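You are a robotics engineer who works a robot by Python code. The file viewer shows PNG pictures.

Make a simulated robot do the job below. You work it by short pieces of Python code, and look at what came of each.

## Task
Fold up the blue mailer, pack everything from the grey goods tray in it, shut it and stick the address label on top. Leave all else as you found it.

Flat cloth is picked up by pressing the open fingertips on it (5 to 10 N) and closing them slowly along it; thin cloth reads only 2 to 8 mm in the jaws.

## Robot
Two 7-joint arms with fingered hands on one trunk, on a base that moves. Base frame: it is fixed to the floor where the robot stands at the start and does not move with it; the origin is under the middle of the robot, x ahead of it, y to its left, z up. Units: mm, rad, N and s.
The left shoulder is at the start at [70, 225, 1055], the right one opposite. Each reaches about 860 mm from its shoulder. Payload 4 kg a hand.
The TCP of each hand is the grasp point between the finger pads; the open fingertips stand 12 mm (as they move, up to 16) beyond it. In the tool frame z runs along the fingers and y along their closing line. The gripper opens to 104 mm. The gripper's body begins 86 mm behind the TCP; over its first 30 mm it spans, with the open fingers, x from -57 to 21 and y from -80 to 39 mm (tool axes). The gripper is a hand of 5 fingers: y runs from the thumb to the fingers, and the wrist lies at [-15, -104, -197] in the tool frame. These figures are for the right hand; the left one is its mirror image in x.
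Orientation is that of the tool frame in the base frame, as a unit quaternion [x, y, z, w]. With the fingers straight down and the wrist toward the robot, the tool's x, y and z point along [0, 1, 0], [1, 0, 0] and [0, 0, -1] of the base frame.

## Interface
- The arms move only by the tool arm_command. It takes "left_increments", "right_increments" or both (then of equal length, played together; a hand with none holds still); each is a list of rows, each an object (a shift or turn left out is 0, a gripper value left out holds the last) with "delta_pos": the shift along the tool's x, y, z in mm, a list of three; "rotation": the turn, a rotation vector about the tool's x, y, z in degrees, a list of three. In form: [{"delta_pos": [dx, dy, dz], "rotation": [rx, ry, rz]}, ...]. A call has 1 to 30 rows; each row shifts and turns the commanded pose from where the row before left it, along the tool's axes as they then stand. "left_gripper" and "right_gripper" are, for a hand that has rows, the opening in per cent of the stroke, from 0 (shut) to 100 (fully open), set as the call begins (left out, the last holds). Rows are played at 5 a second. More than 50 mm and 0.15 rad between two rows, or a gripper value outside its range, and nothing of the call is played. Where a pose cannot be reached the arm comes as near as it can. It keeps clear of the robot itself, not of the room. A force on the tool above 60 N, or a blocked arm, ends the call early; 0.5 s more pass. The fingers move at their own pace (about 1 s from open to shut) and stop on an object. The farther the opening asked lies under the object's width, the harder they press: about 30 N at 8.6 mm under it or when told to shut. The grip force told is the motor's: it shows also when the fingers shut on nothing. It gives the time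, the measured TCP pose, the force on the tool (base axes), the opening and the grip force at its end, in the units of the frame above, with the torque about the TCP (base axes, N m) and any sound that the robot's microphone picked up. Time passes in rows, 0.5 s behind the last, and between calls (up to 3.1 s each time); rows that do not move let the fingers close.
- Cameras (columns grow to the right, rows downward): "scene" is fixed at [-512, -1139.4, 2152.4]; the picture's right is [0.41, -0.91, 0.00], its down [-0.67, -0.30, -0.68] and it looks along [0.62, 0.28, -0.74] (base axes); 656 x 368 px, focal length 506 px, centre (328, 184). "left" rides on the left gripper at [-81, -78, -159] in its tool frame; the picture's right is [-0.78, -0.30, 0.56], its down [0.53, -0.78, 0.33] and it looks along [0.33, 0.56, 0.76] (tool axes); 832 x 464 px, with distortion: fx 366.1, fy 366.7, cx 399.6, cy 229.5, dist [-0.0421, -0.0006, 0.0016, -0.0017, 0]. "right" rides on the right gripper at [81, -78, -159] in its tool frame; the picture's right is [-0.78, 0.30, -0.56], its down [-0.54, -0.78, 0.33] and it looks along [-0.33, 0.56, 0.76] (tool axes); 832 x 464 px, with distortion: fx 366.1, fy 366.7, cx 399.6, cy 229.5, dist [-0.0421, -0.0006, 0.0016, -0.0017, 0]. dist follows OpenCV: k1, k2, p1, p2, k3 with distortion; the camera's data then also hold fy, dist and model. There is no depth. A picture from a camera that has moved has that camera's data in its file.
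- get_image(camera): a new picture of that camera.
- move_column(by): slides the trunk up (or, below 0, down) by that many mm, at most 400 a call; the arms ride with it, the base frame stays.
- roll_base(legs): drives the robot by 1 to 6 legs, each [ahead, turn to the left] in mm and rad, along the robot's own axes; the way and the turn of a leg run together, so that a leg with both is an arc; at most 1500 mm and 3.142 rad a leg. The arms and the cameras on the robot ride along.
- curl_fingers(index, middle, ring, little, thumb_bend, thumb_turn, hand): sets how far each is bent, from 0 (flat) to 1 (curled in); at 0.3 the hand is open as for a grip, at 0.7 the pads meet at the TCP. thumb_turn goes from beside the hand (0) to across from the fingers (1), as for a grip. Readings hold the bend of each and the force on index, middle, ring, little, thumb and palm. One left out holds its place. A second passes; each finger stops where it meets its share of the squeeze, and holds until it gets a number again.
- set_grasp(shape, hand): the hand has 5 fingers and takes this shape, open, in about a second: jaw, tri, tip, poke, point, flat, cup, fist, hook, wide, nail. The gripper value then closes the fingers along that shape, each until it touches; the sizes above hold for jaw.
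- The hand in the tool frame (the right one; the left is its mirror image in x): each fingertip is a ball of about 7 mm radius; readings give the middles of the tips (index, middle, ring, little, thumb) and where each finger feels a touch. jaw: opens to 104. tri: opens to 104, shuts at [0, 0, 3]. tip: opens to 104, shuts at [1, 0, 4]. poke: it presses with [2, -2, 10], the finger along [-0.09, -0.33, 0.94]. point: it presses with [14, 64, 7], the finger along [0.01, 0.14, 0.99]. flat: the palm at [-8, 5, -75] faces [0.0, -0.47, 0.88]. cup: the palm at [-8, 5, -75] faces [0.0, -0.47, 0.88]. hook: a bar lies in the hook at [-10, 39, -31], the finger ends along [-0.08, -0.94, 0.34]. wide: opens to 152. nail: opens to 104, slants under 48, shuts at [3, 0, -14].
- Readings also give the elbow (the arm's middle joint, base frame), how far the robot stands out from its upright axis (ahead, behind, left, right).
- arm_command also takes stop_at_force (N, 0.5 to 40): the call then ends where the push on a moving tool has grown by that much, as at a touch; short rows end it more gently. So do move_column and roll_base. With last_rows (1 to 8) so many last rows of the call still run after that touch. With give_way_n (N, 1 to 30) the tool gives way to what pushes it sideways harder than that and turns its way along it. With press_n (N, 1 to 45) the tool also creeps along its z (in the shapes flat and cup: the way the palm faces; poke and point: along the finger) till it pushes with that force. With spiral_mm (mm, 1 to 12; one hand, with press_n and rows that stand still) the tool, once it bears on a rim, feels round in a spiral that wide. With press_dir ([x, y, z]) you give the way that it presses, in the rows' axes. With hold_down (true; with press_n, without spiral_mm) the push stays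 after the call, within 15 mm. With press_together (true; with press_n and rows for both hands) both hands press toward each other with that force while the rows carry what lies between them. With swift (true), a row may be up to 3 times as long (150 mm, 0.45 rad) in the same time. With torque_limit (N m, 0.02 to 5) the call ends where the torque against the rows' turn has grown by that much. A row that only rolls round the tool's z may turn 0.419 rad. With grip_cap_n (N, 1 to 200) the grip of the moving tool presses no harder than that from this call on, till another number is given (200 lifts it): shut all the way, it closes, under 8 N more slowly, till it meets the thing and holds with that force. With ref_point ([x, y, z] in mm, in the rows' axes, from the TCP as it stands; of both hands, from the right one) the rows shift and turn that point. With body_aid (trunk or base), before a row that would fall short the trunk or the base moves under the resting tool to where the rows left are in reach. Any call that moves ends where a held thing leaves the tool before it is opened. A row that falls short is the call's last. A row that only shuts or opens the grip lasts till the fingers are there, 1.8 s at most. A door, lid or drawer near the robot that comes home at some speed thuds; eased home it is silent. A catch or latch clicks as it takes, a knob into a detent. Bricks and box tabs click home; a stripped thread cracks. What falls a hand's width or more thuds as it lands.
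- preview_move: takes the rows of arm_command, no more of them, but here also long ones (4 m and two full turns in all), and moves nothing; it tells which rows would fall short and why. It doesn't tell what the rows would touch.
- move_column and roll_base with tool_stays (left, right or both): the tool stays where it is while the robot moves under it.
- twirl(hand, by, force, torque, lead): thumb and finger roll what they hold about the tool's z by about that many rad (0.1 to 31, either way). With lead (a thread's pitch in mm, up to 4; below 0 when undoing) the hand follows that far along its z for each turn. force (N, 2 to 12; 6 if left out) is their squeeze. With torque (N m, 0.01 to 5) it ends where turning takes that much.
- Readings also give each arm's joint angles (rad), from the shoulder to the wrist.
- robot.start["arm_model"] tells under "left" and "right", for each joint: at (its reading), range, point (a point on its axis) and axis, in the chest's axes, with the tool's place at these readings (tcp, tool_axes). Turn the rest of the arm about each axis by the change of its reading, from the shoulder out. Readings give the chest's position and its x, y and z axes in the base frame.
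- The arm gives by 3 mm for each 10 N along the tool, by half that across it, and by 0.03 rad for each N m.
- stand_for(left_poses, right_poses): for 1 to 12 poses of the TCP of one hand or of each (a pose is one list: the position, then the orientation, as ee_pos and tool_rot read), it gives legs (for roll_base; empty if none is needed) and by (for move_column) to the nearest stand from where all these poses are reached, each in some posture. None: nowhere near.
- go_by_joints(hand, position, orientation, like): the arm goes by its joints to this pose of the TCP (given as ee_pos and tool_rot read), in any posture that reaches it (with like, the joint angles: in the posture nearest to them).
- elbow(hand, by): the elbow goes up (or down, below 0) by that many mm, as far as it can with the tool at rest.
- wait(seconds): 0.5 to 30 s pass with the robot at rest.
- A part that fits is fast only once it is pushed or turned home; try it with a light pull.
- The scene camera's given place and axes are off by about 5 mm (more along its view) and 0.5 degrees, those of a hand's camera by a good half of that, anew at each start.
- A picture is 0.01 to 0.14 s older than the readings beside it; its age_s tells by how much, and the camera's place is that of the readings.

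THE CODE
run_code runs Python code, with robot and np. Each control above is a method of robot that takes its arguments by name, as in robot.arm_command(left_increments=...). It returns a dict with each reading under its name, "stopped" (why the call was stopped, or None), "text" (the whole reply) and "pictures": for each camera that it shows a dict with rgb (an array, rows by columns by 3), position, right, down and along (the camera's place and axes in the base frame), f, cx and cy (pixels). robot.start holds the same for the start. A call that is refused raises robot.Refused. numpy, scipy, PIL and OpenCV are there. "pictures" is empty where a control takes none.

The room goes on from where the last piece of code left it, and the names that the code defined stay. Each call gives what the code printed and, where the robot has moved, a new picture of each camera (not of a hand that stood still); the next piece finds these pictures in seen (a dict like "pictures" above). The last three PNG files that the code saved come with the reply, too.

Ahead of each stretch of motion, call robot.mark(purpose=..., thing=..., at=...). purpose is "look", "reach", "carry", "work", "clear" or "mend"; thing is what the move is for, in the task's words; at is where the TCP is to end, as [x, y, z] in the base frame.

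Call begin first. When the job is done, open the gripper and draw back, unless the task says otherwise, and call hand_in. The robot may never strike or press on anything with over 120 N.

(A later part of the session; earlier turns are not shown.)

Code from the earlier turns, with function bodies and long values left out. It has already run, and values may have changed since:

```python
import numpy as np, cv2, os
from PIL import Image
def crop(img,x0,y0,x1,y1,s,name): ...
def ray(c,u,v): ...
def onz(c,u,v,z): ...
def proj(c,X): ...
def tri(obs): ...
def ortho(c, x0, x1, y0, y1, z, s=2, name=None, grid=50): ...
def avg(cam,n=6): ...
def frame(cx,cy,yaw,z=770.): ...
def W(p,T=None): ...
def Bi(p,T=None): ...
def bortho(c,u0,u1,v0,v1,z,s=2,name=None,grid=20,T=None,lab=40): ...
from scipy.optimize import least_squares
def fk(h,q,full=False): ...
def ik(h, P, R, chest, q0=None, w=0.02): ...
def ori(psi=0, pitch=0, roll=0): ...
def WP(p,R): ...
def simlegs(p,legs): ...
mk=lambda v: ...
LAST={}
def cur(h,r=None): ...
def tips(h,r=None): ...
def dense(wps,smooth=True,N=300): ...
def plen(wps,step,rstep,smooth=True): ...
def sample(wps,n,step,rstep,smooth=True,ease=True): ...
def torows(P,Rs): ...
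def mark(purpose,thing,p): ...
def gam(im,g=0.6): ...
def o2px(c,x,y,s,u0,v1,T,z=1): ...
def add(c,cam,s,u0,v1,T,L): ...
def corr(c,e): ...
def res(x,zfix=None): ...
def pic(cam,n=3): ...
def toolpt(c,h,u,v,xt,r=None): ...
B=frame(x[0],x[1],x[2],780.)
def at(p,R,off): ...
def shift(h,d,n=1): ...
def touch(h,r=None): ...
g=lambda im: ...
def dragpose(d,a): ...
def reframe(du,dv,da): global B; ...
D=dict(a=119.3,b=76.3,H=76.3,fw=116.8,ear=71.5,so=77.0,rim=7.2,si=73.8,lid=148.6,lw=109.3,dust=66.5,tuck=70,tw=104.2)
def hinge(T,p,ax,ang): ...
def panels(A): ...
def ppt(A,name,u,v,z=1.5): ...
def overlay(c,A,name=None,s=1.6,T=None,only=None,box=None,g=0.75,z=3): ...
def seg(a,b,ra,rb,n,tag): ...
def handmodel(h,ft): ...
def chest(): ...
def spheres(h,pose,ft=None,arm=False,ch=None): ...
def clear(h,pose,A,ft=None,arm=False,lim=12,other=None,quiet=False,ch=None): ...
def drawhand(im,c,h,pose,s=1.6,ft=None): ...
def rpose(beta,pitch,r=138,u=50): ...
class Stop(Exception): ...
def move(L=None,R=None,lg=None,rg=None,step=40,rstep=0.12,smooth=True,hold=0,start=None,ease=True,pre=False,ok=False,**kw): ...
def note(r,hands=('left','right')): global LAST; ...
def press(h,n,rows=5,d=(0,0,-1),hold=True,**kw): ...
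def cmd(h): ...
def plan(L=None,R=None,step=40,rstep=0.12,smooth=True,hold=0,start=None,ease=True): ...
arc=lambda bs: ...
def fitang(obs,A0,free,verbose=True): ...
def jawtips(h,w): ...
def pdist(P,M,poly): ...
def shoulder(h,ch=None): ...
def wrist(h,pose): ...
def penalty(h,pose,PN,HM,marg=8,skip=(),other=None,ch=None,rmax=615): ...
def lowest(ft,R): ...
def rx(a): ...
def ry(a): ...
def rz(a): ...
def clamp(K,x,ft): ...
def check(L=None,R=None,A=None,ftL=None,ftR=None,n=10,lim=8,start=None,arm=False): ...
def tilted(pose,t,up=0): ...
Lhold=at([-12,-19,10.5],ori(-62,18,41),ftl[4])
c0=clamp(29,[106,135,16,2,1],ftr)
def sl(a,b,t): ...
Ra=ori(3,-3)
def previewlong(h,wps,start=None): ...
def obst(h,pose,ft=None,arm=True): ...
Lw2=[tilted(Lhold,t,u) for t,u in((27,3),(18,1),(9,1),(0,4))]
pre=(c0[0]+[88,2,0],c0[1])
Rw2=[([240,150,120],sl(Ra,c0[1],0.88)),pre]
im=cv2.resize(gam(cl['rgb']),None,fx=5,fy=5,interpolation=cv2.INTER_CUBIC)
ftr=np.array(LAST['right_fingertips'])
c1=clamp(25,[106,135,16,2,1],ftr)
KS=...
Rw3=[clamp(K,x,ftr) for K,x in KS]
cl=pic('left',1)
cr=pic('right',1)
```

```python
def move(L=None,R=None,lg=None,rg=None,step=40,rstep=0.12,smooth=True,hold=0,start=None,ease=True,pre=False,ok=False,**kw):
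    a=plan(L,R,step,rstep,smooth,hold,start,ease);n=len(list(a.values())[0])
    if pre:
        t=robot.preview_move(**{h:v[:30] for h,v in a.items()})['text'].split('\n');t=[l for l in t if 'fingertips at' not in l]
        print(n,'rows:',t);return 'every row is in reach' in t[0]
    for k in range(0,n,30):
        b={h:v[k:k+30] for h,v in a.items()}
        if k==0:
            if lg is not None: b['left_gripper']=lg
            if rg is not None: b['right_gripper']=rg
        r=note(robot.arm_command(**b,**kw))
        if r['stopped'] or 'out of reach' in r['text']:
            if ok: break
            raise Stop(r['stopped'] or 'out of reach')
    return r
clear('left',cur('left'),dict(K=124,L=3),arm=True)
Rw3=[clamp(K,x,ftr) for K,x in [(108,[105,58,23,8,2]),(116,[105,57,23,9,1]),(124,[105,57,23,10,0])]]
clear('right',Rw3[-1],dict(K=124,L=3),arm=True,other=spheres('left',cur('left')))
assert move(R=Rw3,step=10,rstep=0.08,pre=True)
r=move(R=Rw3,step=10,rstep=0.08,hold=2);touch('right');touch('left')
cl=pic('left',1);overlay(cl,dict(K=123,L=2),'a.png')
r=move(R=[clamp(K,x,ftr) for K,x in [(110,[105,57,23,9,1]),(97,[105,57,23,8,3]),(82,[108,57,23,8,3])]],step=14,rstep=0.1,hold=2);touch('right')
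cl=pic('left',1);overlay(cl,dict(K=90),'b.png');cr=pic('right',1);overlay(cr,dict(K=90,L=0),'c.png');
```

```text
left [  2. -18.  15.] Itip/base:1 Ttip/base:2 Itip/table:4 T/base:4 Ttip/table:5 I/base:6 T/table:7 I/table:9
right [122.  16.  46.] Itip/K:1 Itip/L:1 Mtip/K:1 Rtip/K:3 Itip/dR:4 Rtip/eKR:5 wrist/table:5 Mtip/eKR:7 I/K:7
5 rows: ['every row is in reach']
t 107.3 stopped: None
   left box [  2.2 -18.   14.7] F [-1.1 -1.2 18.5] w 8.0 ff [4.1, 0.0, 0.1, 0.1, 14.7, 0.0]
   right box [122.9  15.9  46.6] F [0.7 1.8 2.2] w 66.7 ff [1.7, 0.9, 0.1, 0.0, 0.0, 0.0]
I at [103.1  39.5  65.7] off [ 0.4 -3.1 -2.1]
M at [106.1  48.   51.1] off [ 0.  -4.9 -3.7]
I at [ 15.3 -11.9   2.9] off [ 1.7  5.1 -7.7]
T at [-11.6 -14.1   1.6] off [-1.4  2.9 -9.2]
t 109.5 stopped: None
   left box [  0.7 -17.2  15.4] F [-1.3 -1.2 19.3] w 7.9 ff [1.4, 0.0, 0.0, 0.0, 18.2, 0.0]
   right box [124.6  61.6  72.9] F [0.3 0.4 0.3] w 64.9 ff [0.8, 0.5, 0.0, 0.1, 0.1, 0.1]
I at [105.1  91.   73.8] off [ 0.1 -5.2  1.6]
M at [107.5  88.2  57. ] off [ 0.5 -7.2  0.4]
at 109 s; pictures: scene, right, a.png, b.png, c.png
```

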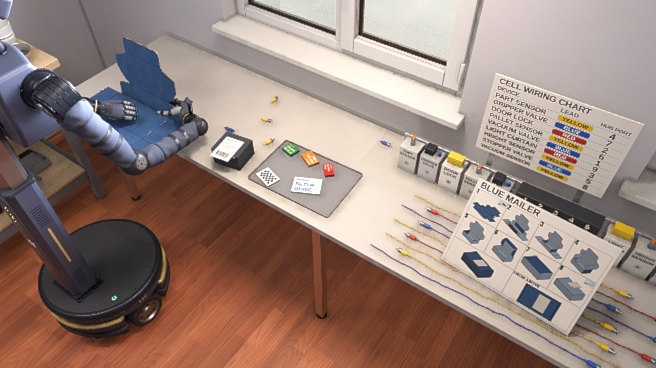

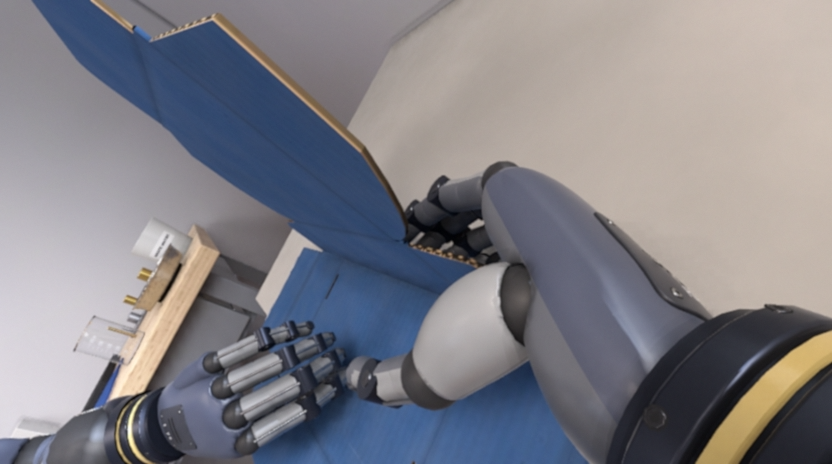

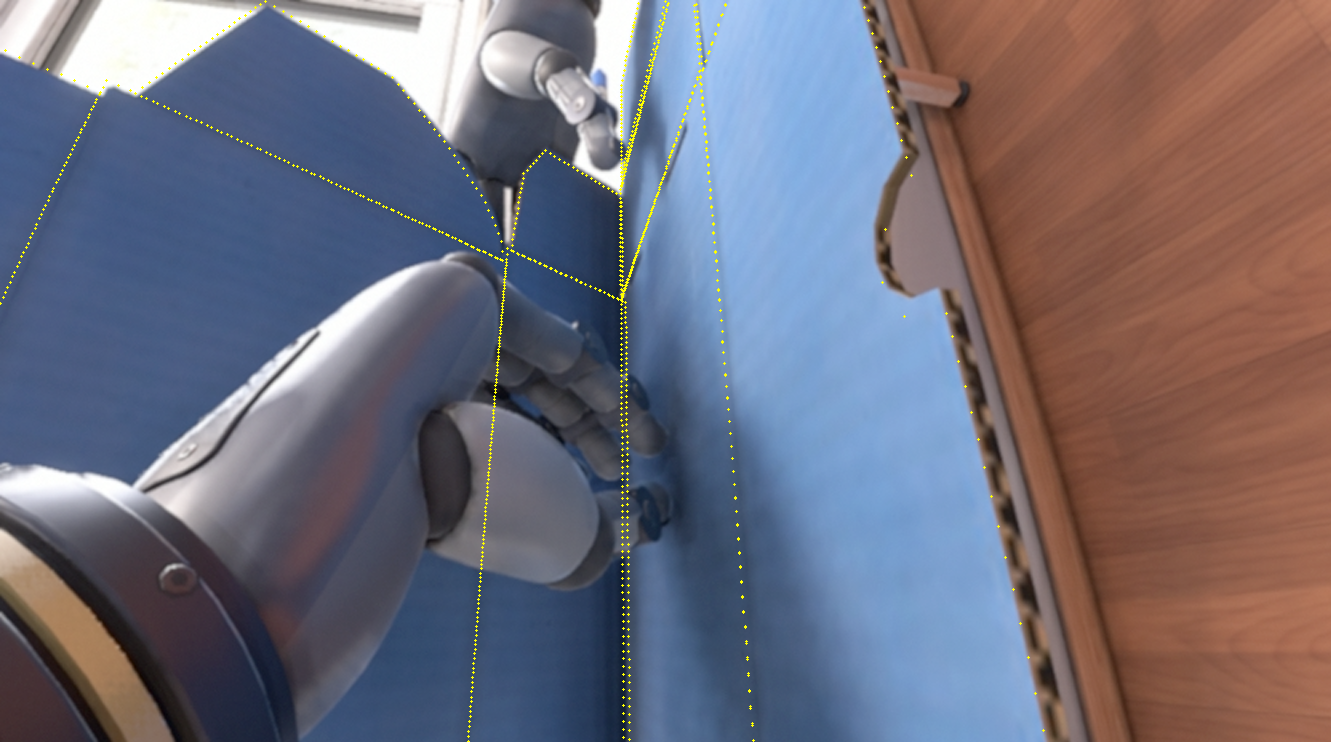

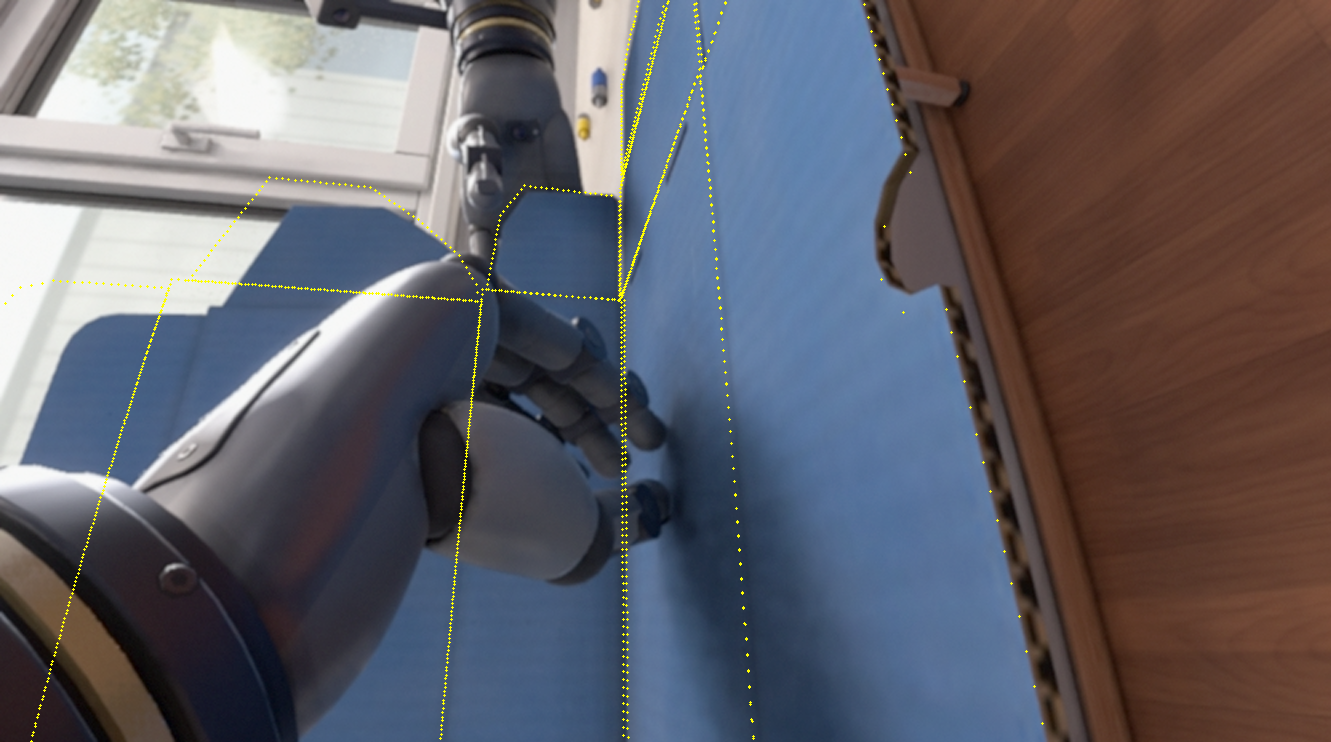

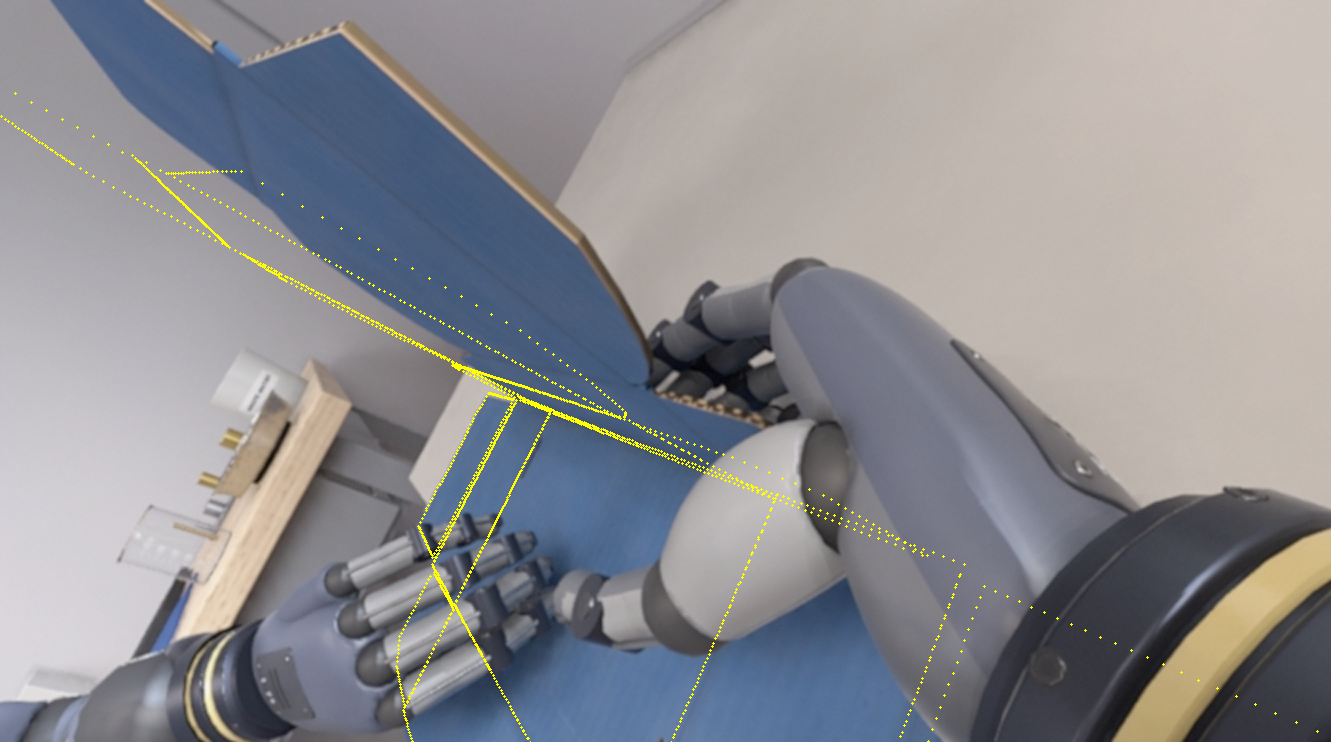

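```python
r=note(robot.wait(seconds=1.0));touch('right')
r=move(R=[clamp(K,x,ftr) for K,x in [(72,[106,60,22,8,3]),(62,[106,64,21,8,3])]],step=12,rstep=0.1,hold=3);touch('right')
cl=pic('left',1);overlay(cl,dict(K=68),'b.png');cr=pic('right',1);overlay(cr,dict(K=68,L=0),'c.png');
```

```text
t 110.5 stopped: None
   left box [  1.2 -17.2  15.6] F [-0.8 -0.9 19.4] w 6.8 ff [2.2, 0.1, 0.0, 0.0, 16.9, 0.0]
   right box [125.   61.8  73.1] F [-0.7  0.7  0. ] w 65.6 ff [0.9, 0.1, 0.0, 0.0, 0.1, 0.0]
I at [104.7  92.7  74.2] off [-0.7 -3.8  1.7]
t 112.4 stopped: None
   left box [  0.7 -16.8  15.6] F [-2.2 -1.2 20.1] w 8.8 ff [3.8, 0.1, 0.0, 0.0, 16.1, 0.0]
   right box [122.2  85.3  80.6] F [ 0.  -0.2  0. ] w 65.9 ff [0.4, 0.1, 0.0, 0.0, 0.0, 0.1]
no touch
at 112 s; pictures: scene, right, b.png, c.png
```

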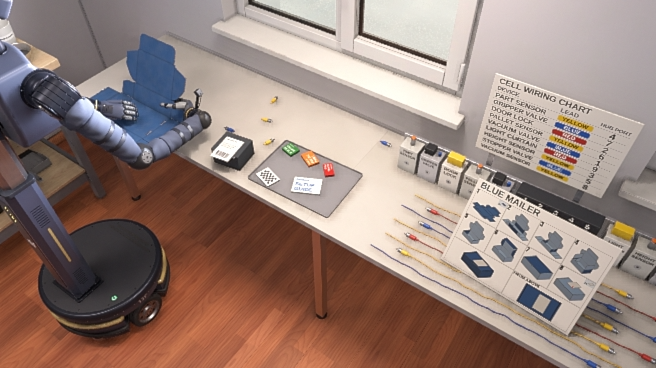

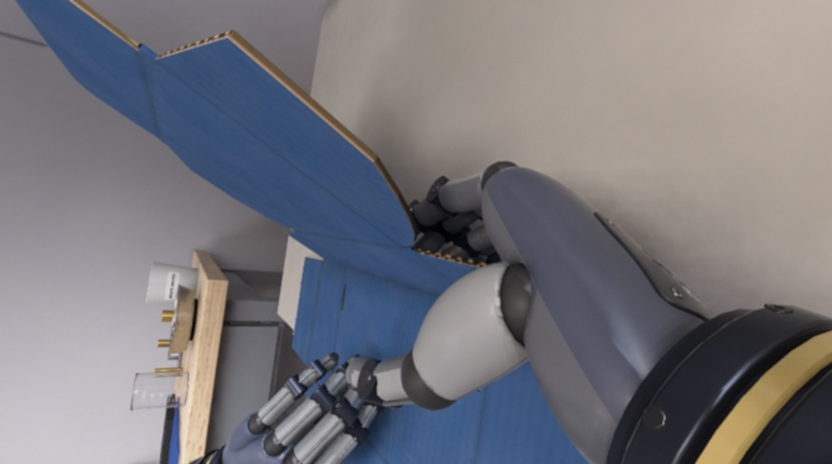

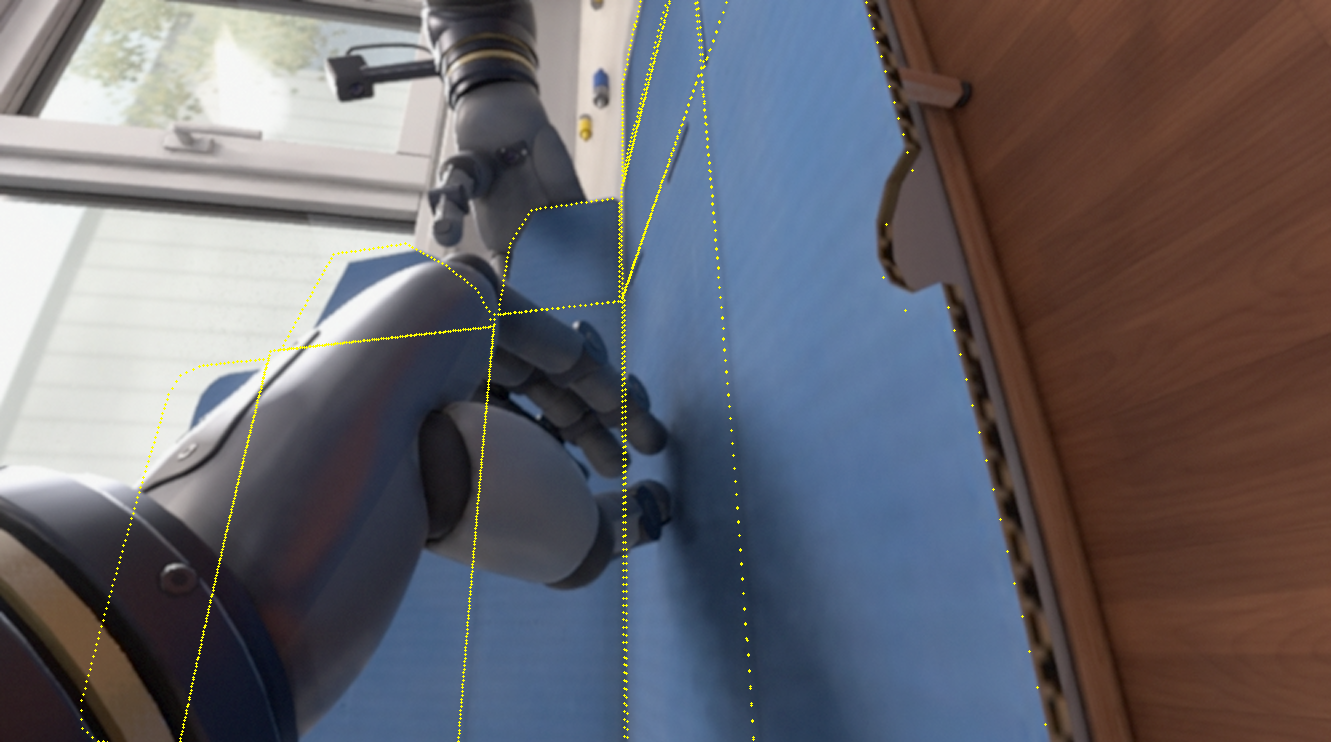

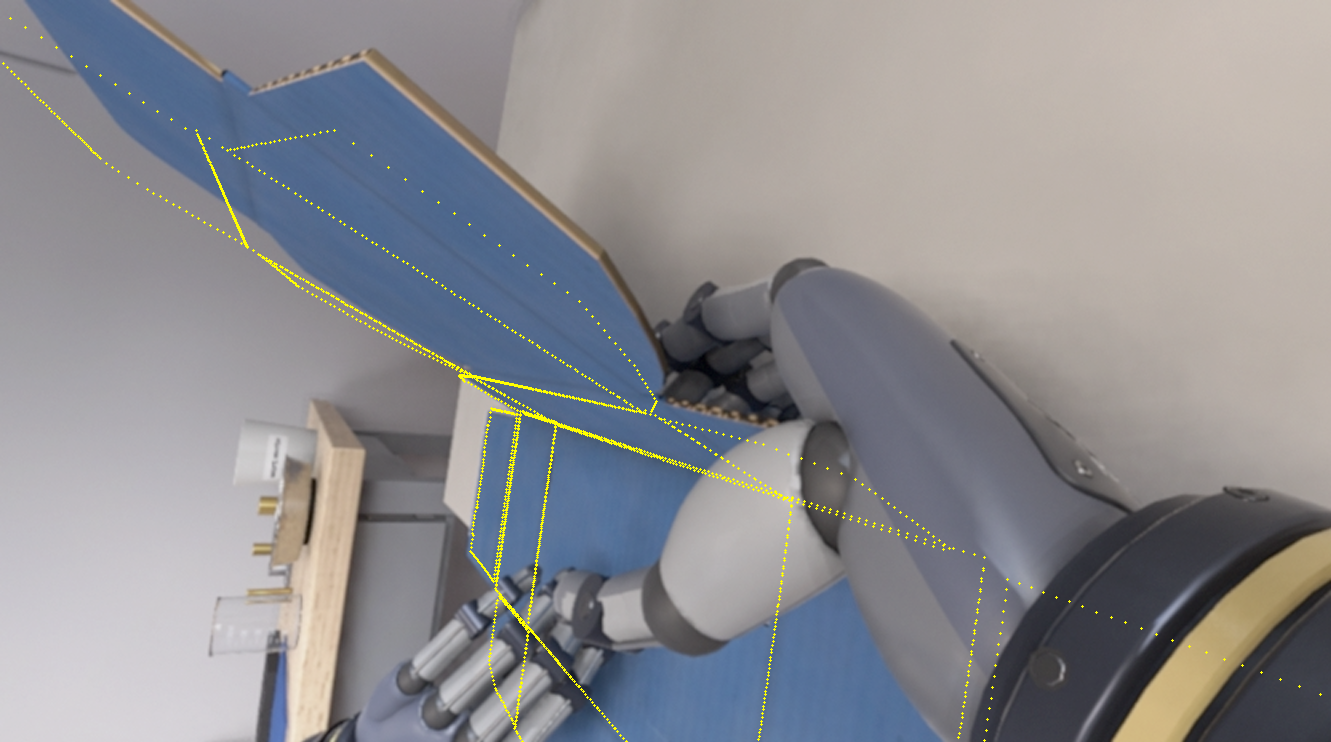

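```python
ftr=jawtips('right',104);ftr=np.array([[6.4,58.3,3.2],[-11,58.7,4],[-28.5,59.5,.3],[-42.8,56.7,-18.8],[-.7,-59.1,1.6]]);HM=handmodel('right',ftr)
x=np.array([106,66,28,8,3.]);SOL=[]
for K in (65,80,95,110,122,134,146,156,165,172):
    PN=list(panels(dict(K=K,L=2)).values());xp=x.copy();best=None
    for x0 in (x,x+[0,0,15,10,0],x+[0,0,25,0,-10]):
        s=least_squares(lambda x:np.r_[penalty('right',clamp(K,x,ftr),PN,HM,7,skip=('Itip','Mtip','Rtip'),rmax=595),max(0,x[0]-104)*0.5,max(0,x[1]-66)*0.2,max(0,52-x[1]),0.05*(x-xp),0.08*(x[2]-np.interp(K,[65,100,165],[28,32,100]))],x0,diff_step=1e-3)
        if best is None or s.cost<best.cost: best=s
    x=best.x;SOL.append((K,x.copy()));print(K,x.round(),round(best.cost,1),end=' ');clear('right',clamp(K,x,ftr),dict(K=K,L=2),ftr,arm=True,lim=7)
```

```text
65 [104.  66.  32.  10.  -2.] 0.1 right [136.  78.  94.] Mtip/K:1 Itip/L:2 Rtip/K:4 Itip/K:4 Itip/dR:5 Rtip/eKR:5 Mtip/L:6 I/L:7 I/dR:7
80 [104.  66.  32.  10.  -2.] 0.0 right [136.  54.  91.] Mtip/K:1 Itip/L:2 Rtip/K:4 Itip/K:4 Itip/dR:5 Rtip/eKR:5 Mtip/L:6 I/L:7 I/dR:7
95 [104.  66.  32.  11.  -2.] 0.0 right [136.  32.  83.] Mtip/K:1 Itip/L:2 Rtip/K:4 Itip/K:4 Itip/dR:5 Rtip/eKR:5 Mtip/L:6 I/L:7
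110 [104.  66.  39.  11.  -2.] 0.1 right [142.  17.  71.] Mtip/K:2 Itip/L:3 Rtip/K:4 Itip/K:4 Itip/dR:5 Rtip/eKR:6 Mtip/L:6
122 [104.  66.  51.  11.  -2.] 0.2 right [149.  10.  63.] Mtip/K:1 Itip/L:3 Rtip/K:4 Itip/K:4 Itip/dR:5 Mtip/L:6 Rtip/eKR:7
134 [104.  66.  63.  11.  -2.] 0.3 right [155.   7.  56.] Mtip/K:2 Itip/L:3 Rtip/K:5 Itip/K:5 Itip/dR:5 Mtip/L:6
146 [104.  66.  75.  11.  -2.] 0.3 right [159.   3.  50.] Mtip/K:1 Itip/L:3 Rtip/K:5 Itip/K:5 Itip/dR:5 Mtip/L:6
156 [104.  66.  86.  11.  -2.] 0.2 right [160.   1.  47.] Mtip/K:1 Itip/L:3 Rtip/K:5 Itip/K:5 Itip/dR:6 Mtip/L:6
165 [104.  66.  96.  11.  -2.] 0.2 right [159.  -2.  44.] Mtip/K:2 Itip/L:3 Rtip/K:4 Itip/K:5 Itip/dR:6 Mtip/L:6
172 [104.  66.  99.  11.  -2.] 0.0 right [158.  -6.  37.] Mtip/K:1 Itip/L:3 Rtip/K:4 Itip/K:5 Itip/dR:6 Mtip/L:6
at 112 s; pictures: none, as the robot has not moved
```

```python
ftl=jawtips('left',16)
LholdS=(np.array([-243,5,18.5]),ori(-90,2.5))
p,R=cur('left')
Lw=[(p+[-10,-3,22],R),([-130,-10,48],sl(R,LholdS[1],0.55)),(LholdS[0]+[8,0,14],LholdS[1]),LholdS]
Rw=[clamp(62,[105,66,30,9,-1],ftr)]
check(Lw,Rw,dict(K=62),ftl,ftr,lim=5)
for K in (100,130,150,175): clear('left',LholdS,dict(K=K),ftl,arm=True,lim=15)
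assert move(Lw,step=35,pre=True)
previewlong('right',[clamp(K,x,ftr) for K,x in SOL])
mark('reach','side panel of the mailer',LholdS[0])
r=move(Lw,lg=15,step=35)
r=press('left',32,6)
```

```text
8 right [133.  82.  91.] Mtip/K:4 Itip/L:4
9 right [135.  81.  92.] Mtip/K:3 Itip/L:3 Itip/dR:5 Itip/K:5
10 left [-243.    5.   18.] Ttip/iL:4 Mtip/iL:5
10 right [136.  81.  93.] Mtip/K:1 Itip/L:2 Itip/dR:4 Rtip/K:4 Itip/K:4
left [-243.    5.   18.] Ttip/iL:4 Mtip/iL:5 Itip/iL:5 Ttip/table:7 Mtip/table:8 Itip/table:8 Rtip/iL:9 T/iL:11 M/iL:11
left [-243.    5.   18.] Ttip/iL:4 Mtip/iL:5 Itip/iL:5 Ttip/table:7 Mtip/table:8 Itip/table:8 Rtip/iL:9 T/iL:11 M/iL:11
left [-243.    5.   18.] Ttip/iL:4 Mtip/iL:5 Itip/iL:5 Ttip/table:7 Mtip/table:8 Itip/table:8 Rtip/iL:9 T/iL:11 M/iL:11
left [-243.    5.   18.] Ttip/iL:4 Mtip/iL:5 Itip/iL:5 Ttip/table:7 Mtip/table:8 Itip/table:8 Rtip/iL:9 T/iL:11 M/iL:11
9 rows: ['every row is in reach']
['every row is in reach']
t 114.7 stopped: None
   left box [-246.     2.5   14.1] F [1.4 1.1 4.7] w 24.1 ff [0.0, 0.1, 0.0, 0.0, 4.6, 0.0]
   right box [122.1  86.1  80.2] F [-0.2  0.5 -0.3] w 65.9 ff [0.3, 0.0, 0.1, 0.1, 0.0, 0.1]
t 116.4 stopped: None
   left box [-245.8    4.2   14.6] F [-3.2 -0.4 30.3] w 24.7 ff [0.3, 0.2, 0.0, 0.1, 29.0, 0.1]
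   right box [122.5  84.7  79.6] F [ 0.6  0.8 -1. ] w 65.2 ff [0.8, 0.0, 0.0, 0.0, 0.0, 0.1]
I at [-226.2   -6.     3.6] off [ 0.6 -4.1 -7.8]
T at [-265.4   -2.2    3.4] off [-2.3 -4.6 -9.9]
at 116 s; pictures: scene, left
```

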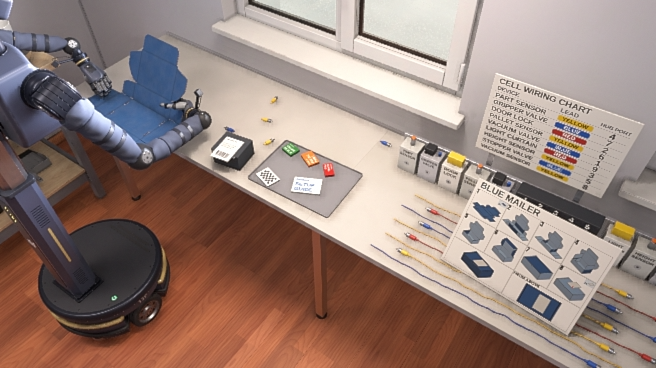

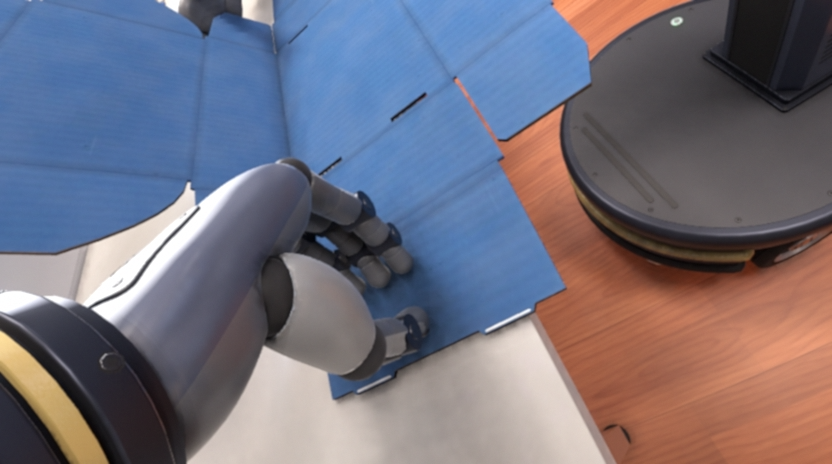

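```python
cl=pic('left',1);overlay(cl,dict(K=62),'a.png')
SOLd=dict(SOL)
def cK(K,off=0):
    x=np.array([np.interp(K,[k for k,_ in SOL],[s[i] for _,s in SOL]) for i in range(5)]);return clamp(K,x,ftr)
mark('work','back wall of the mailer',cK(170)[0])
Rw=[clamp(62,[105,66,30,9,-1],ftr)]+[cK(K) for K in (75,90,105,120,135,150)]
r=move(R=Rw,rg=100,step=12,rstep=0.085,hold=2);touch('right')
for i in range(4):
    r=robot.wait(seconds=2);print(r['time'],r['right_finger forces'],(np.array(r['right_ft_force'])@B[:3,:3]).round(2))
LAST=r
cl=pic('left',1);overlay(cl,dict(K=150,L=3),'b.png');
```

```text
t 121.8 stopped: None
   left box [-244.5    1.7   15.9] F [-0.2 -4.4 33.3] w 23.3 ff [0.0, 0.0, 0.1, 0.0, 33.2, 0.0]
   right box [159.2   5.2  54.1] F [-4.5  3.8  6. ] w 101.2 ff [7.3, 0.0, 0.0, 0.1, 0.1, 0.1]
I at [102.    9.2  55.8] off [-2.1 -3.5 -3.7]
124.1 [5.6, 0.1, 0.0, 0.0, 0.1, 0.0] [-3.37  2.6   4.9 ]
126.1 [5.4, 0.2, 0.1, 0.0, 0.0, 0.0] [-3.56  2.56  5.7 ]
128.1 [5.3, 0.0, 0.0, 0.0, 0.1, 0.1] [-2.76  2.62  5.1 ]
130.1 [5.2, 0.0, 0.1, 0.0, 0.0, 0.0] [-2.88  2.18  4.2 ]
at 130 s; pictures: scene, right, a.png, b.png
```

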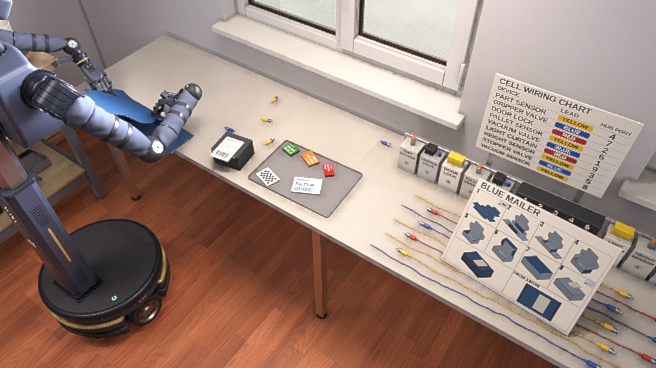

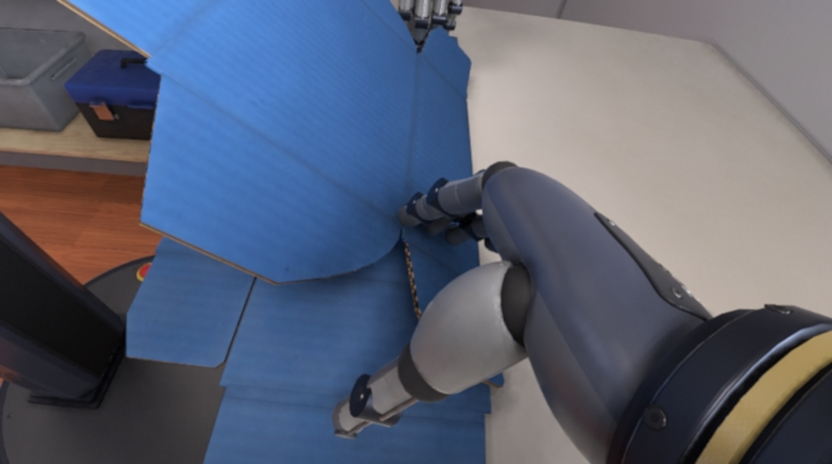

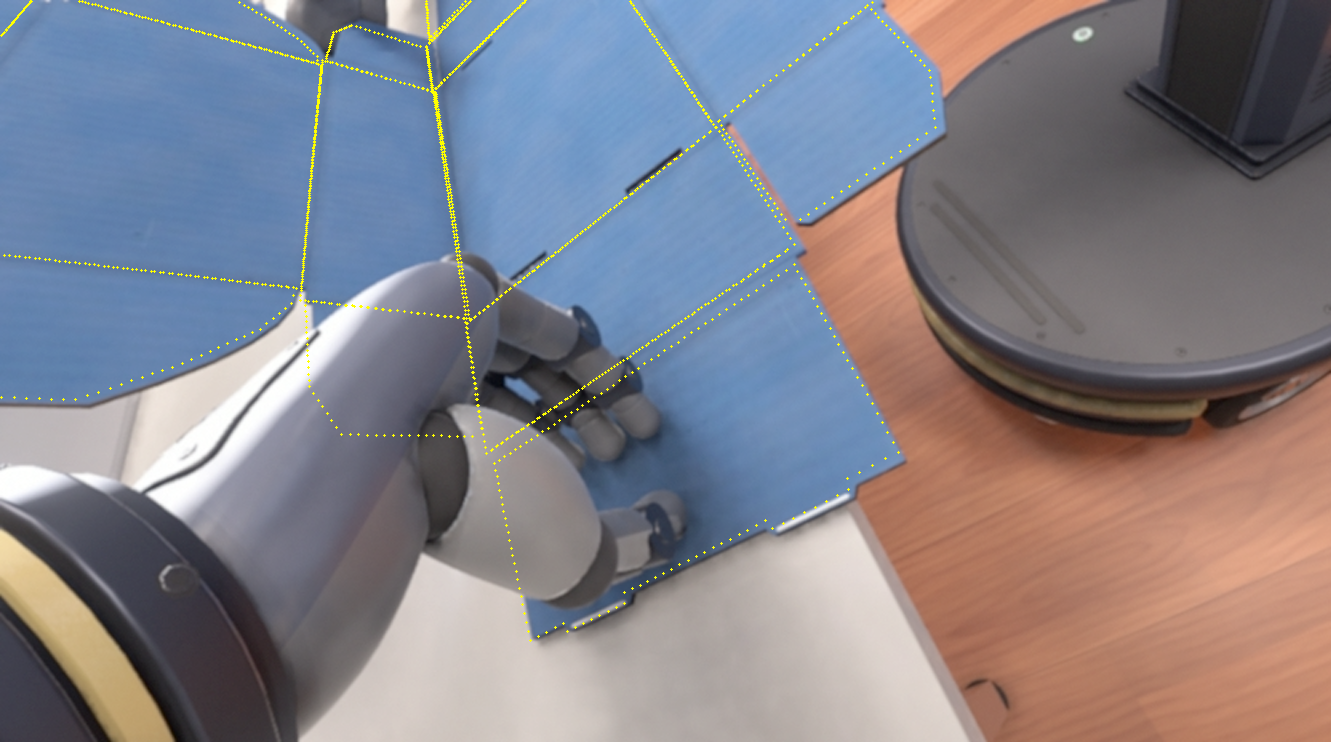

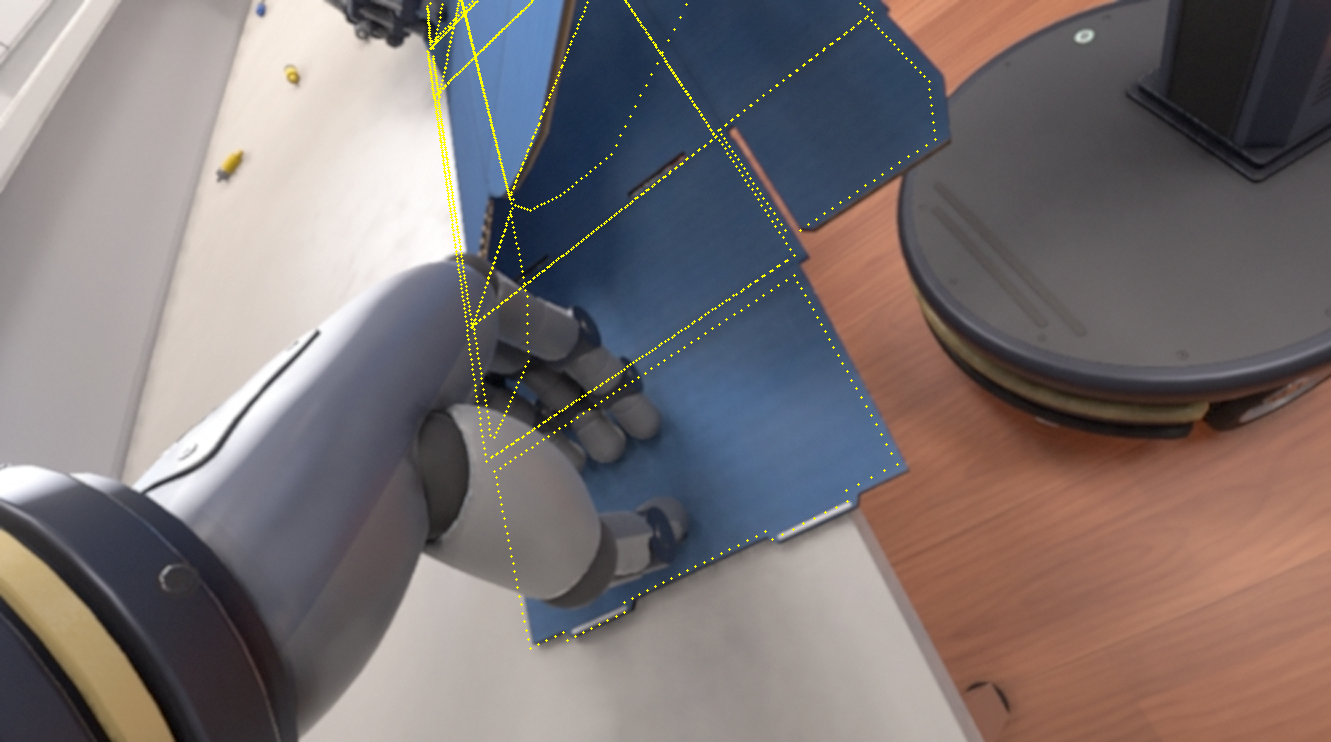

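```python
cr=pic('right',2)
l1=D['b']+D['H']+D['lid'];l0=D['b']+D['H'];dw=D['lw']+D['dust']
obs=[(cr,('dR',dw,l1-30.5,0),(141,222)),(cr,('dR',dw,l0+66,0),(276,282)),(cr,('L',D['lw'],l1,0),(145,62)),(cr,('eFR',188.3,-135.1,3),(127,358)),(cr,('oR',196.3,-76.8,3),(220,386)),
     (cl,('iL',-277.3,-70,3),(907/1.6,470/1.6)),(cl,('oL',-196.3,-76.8,3),(808/1.6,258/1.6)),(cl,('K',-116.8,l0,0),(493/1.6,196/1.6))]
A=fitang(obs,dict(K=135,L=5),['K','L','du','dv','da'])
overlay(cr,A,'a.png',z=0);overlay(cl,A,'b.png',3,box=(200,0,600,300),z=0);
```

```text
{'K': 144.2, 'L': -2.5, 'du': 1.3, 'dv': -7.3, 'da': -1.1} res [ 0.6 -2.  -0.4 -1.9  0.6  1.9 -0.3 -3.4  1.4 -5.8 -2.9 -5.8 -3.6 -5.2
  0.8 -1. ]
at 130 s; pictures: a.png, b.png
```

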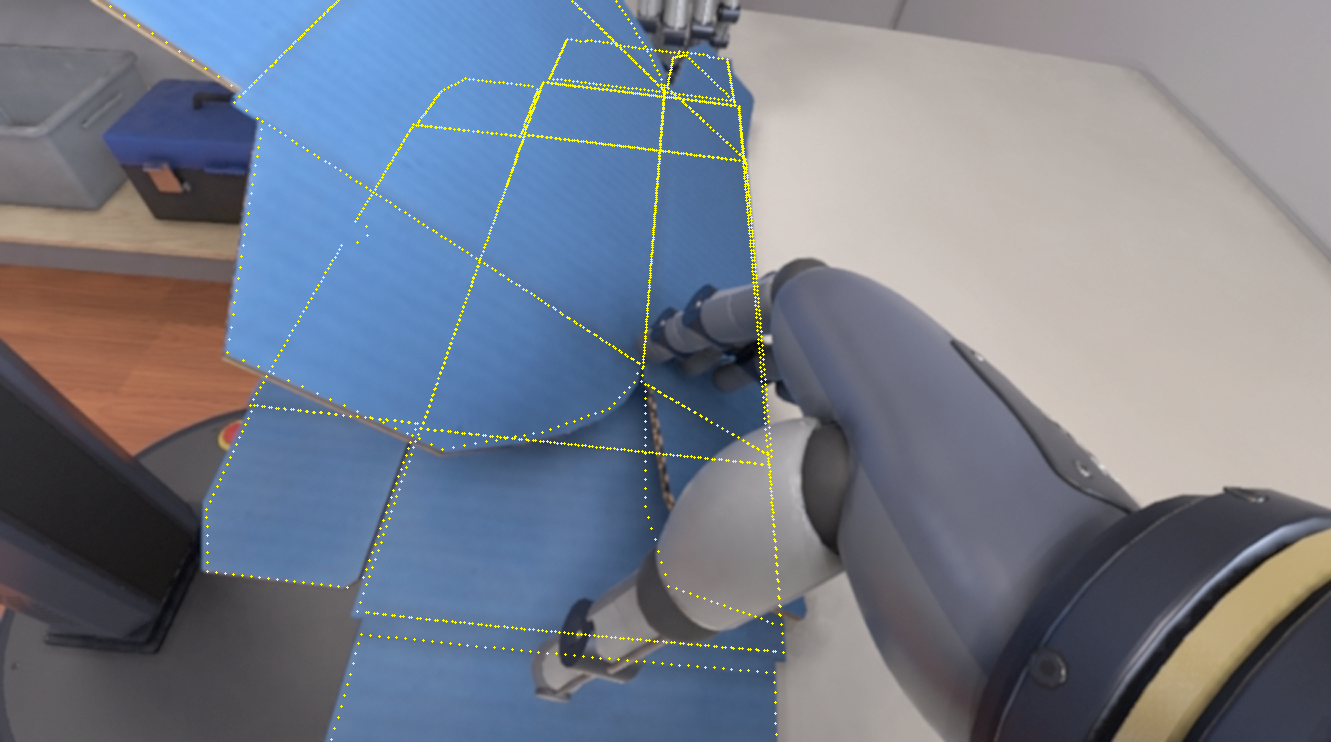

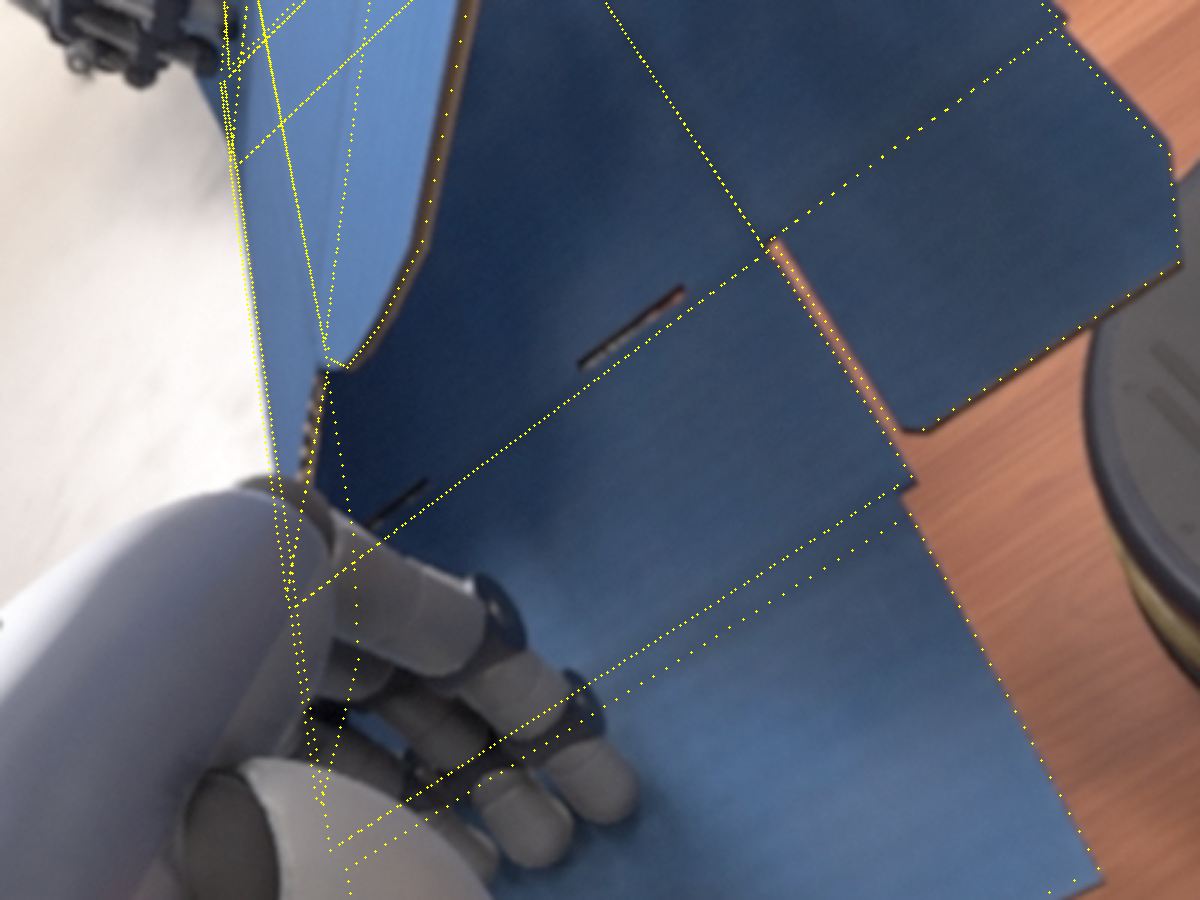

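```python
for i in range(4):
    r=robot.wait(seconds=10);print(r['time'],r['right_finger forces'],(np.array(r['right_ft_force'])@B[:3,:3]).round(2),r['left_finger forces'])
LAST=r;touch('right')
cr=pic('right',2);cl=pic('left',2)
for e in (-15,-30,-45): print(e,proj(cr,W(ppt({**A,'eKR':e},'eKR',188.3,83.3,0)))*1.6,proj(cr,W(ppt({**A,'eKR':e},'eKR',165,147,0)))*1.6)
overlay(cr,{**A,'eKR':-25,'eKL':-25},'a.png',4,box=(330,170,570,440),z=0);overlay(cl,{**A,'eKR':-25,'eKL':-25},'b.png',3,box=(200,0,600,300),z=0);
```

```text
140.1 [5.3, 0.0, 0.0, 0.0, 0.1, 0.0] [-1.17  3.34  3.9 ] [0.5, 0.3, 0.0, 0.0, 29.5, 0.0]
150.1 [4.8, 0.0, 0.0, 0.0, 0.1, 0.1] [-0.45  1.75  5.1 ] [0.0, 0.0, 0.1, 0.1, 31.0, 0.0]
160.1 [4.5, 0.0, 0.1, 0.0, 0.1, 0.0] [-1.11  2.02  4.3 ] [0.0, 0.1, 0.0, 0.1, 32.8, 0.0]
170.1 [4.4, 0.0, 0.0, 0.0, 0.0, 0.0] [-2.21  0.89  3.5 ] [0.0, 0.0, 0.0, 0.0, 33.0, 0.0]
I at [105.2   2.4  51.5] off [-4.4 -5.  -2. ]
-15 [[818.76855736 598.84855184]] [[675.98488257 481.86772695]]
-30 [[858.8499187  566.25446629]] [[701.75134275 455.53064334]]
-45 [[891.76131988 521.61270761]] [[724.23509015 422.46576698]]
at 170 s; pictures: scene, a.png, b.png
```

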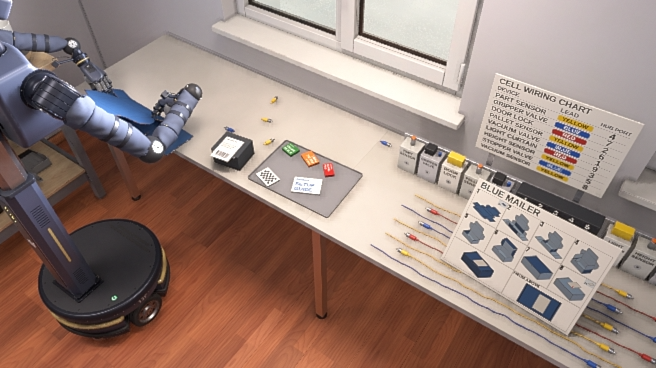

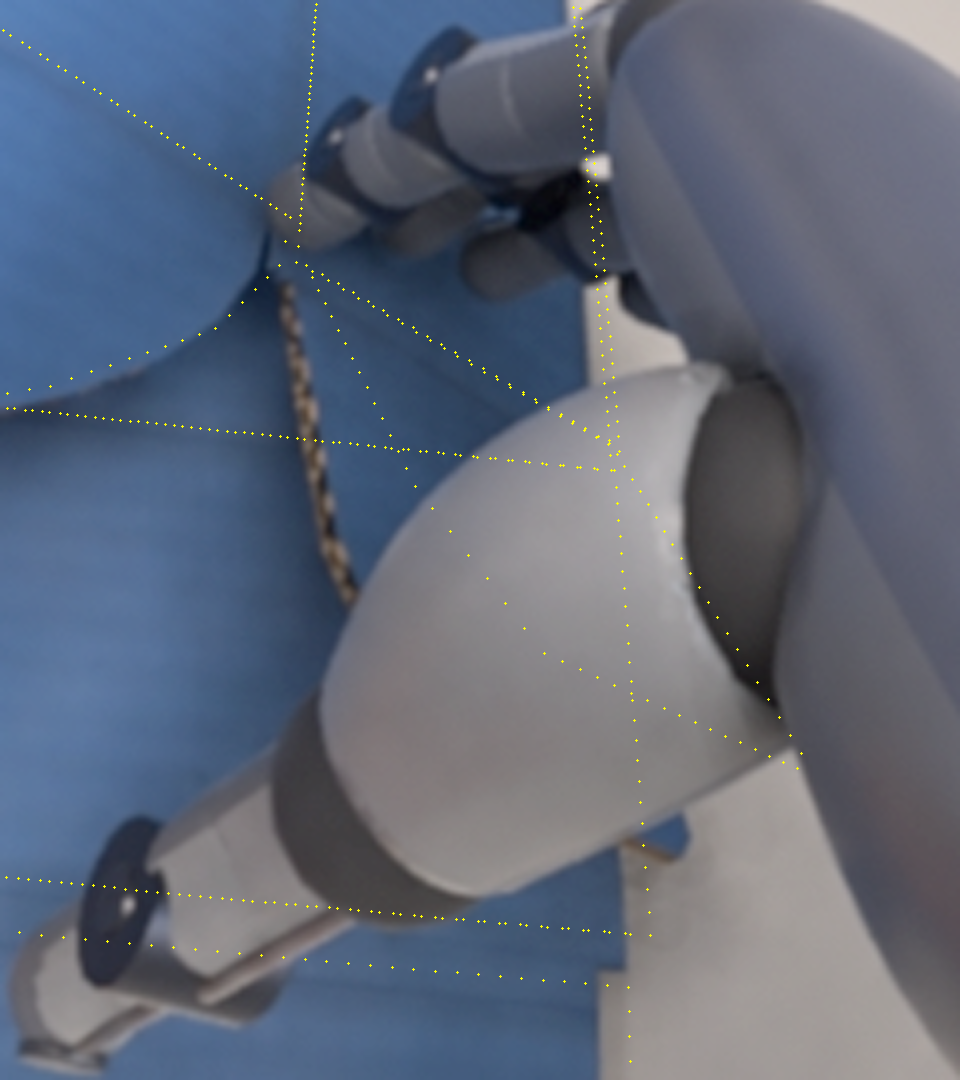

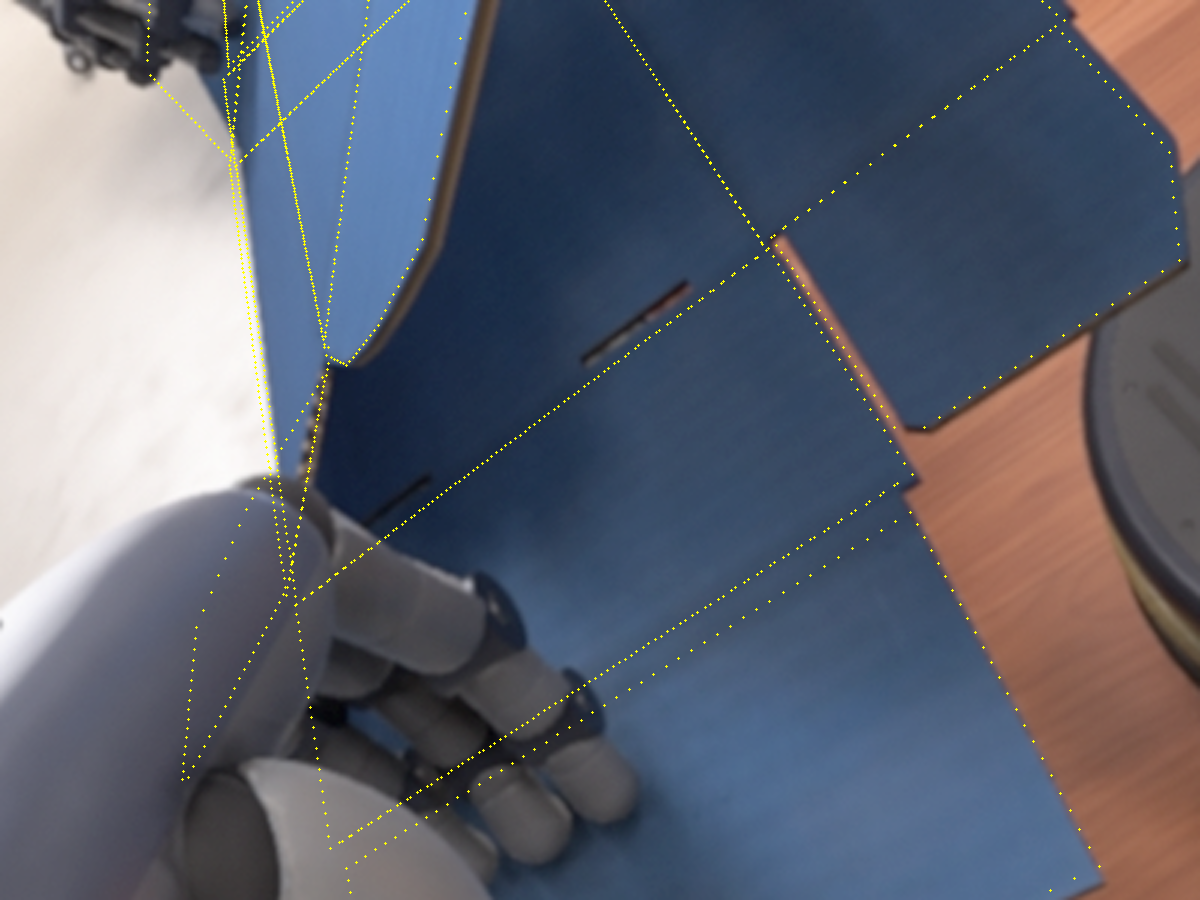

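```python
sh=np.array([1,-9,0.])
def cKs(K): p,R=cK(K);return p+sh,R
mark('clear','back wall of the mailer',cKs(70)[0])
r=move(R=[cKs(K) for K in (135,120,105,90)],step=14,rstep=0.1,hold=2);touch('right')
if sum(r['right_finger forces'][:4])>0.5:
    r=move(R=[cKs(K) for K in (80,70)],step=14,rstep=0.1,hold=3);touch('right')
cr=pic('right',2);cl=pic('left',2)
overlay(cr,{**A,'K':75,'L':0,'dv':-10},'a.png');overlay(cl,{**A,'K':75,'L':0,'dv':-10},'b.png');
```

```text
t 174.0 stopped: None
   left box [-245.7    3.    15.2] F [ 0.8 -2.  30. ] w 26.8 ff [0.0, 0.1, 0.0, 0.1, 30.8, 0.0]
   right box [136.3  31.5  86. ] F [ 0.1 -0.1  0.3] w 101.4 ff [0.2, 0.1, 0.1, 0.0, 0.1, 0.0]
no touch
at 174 s; pictures: scene, right, a.png, b.png
```

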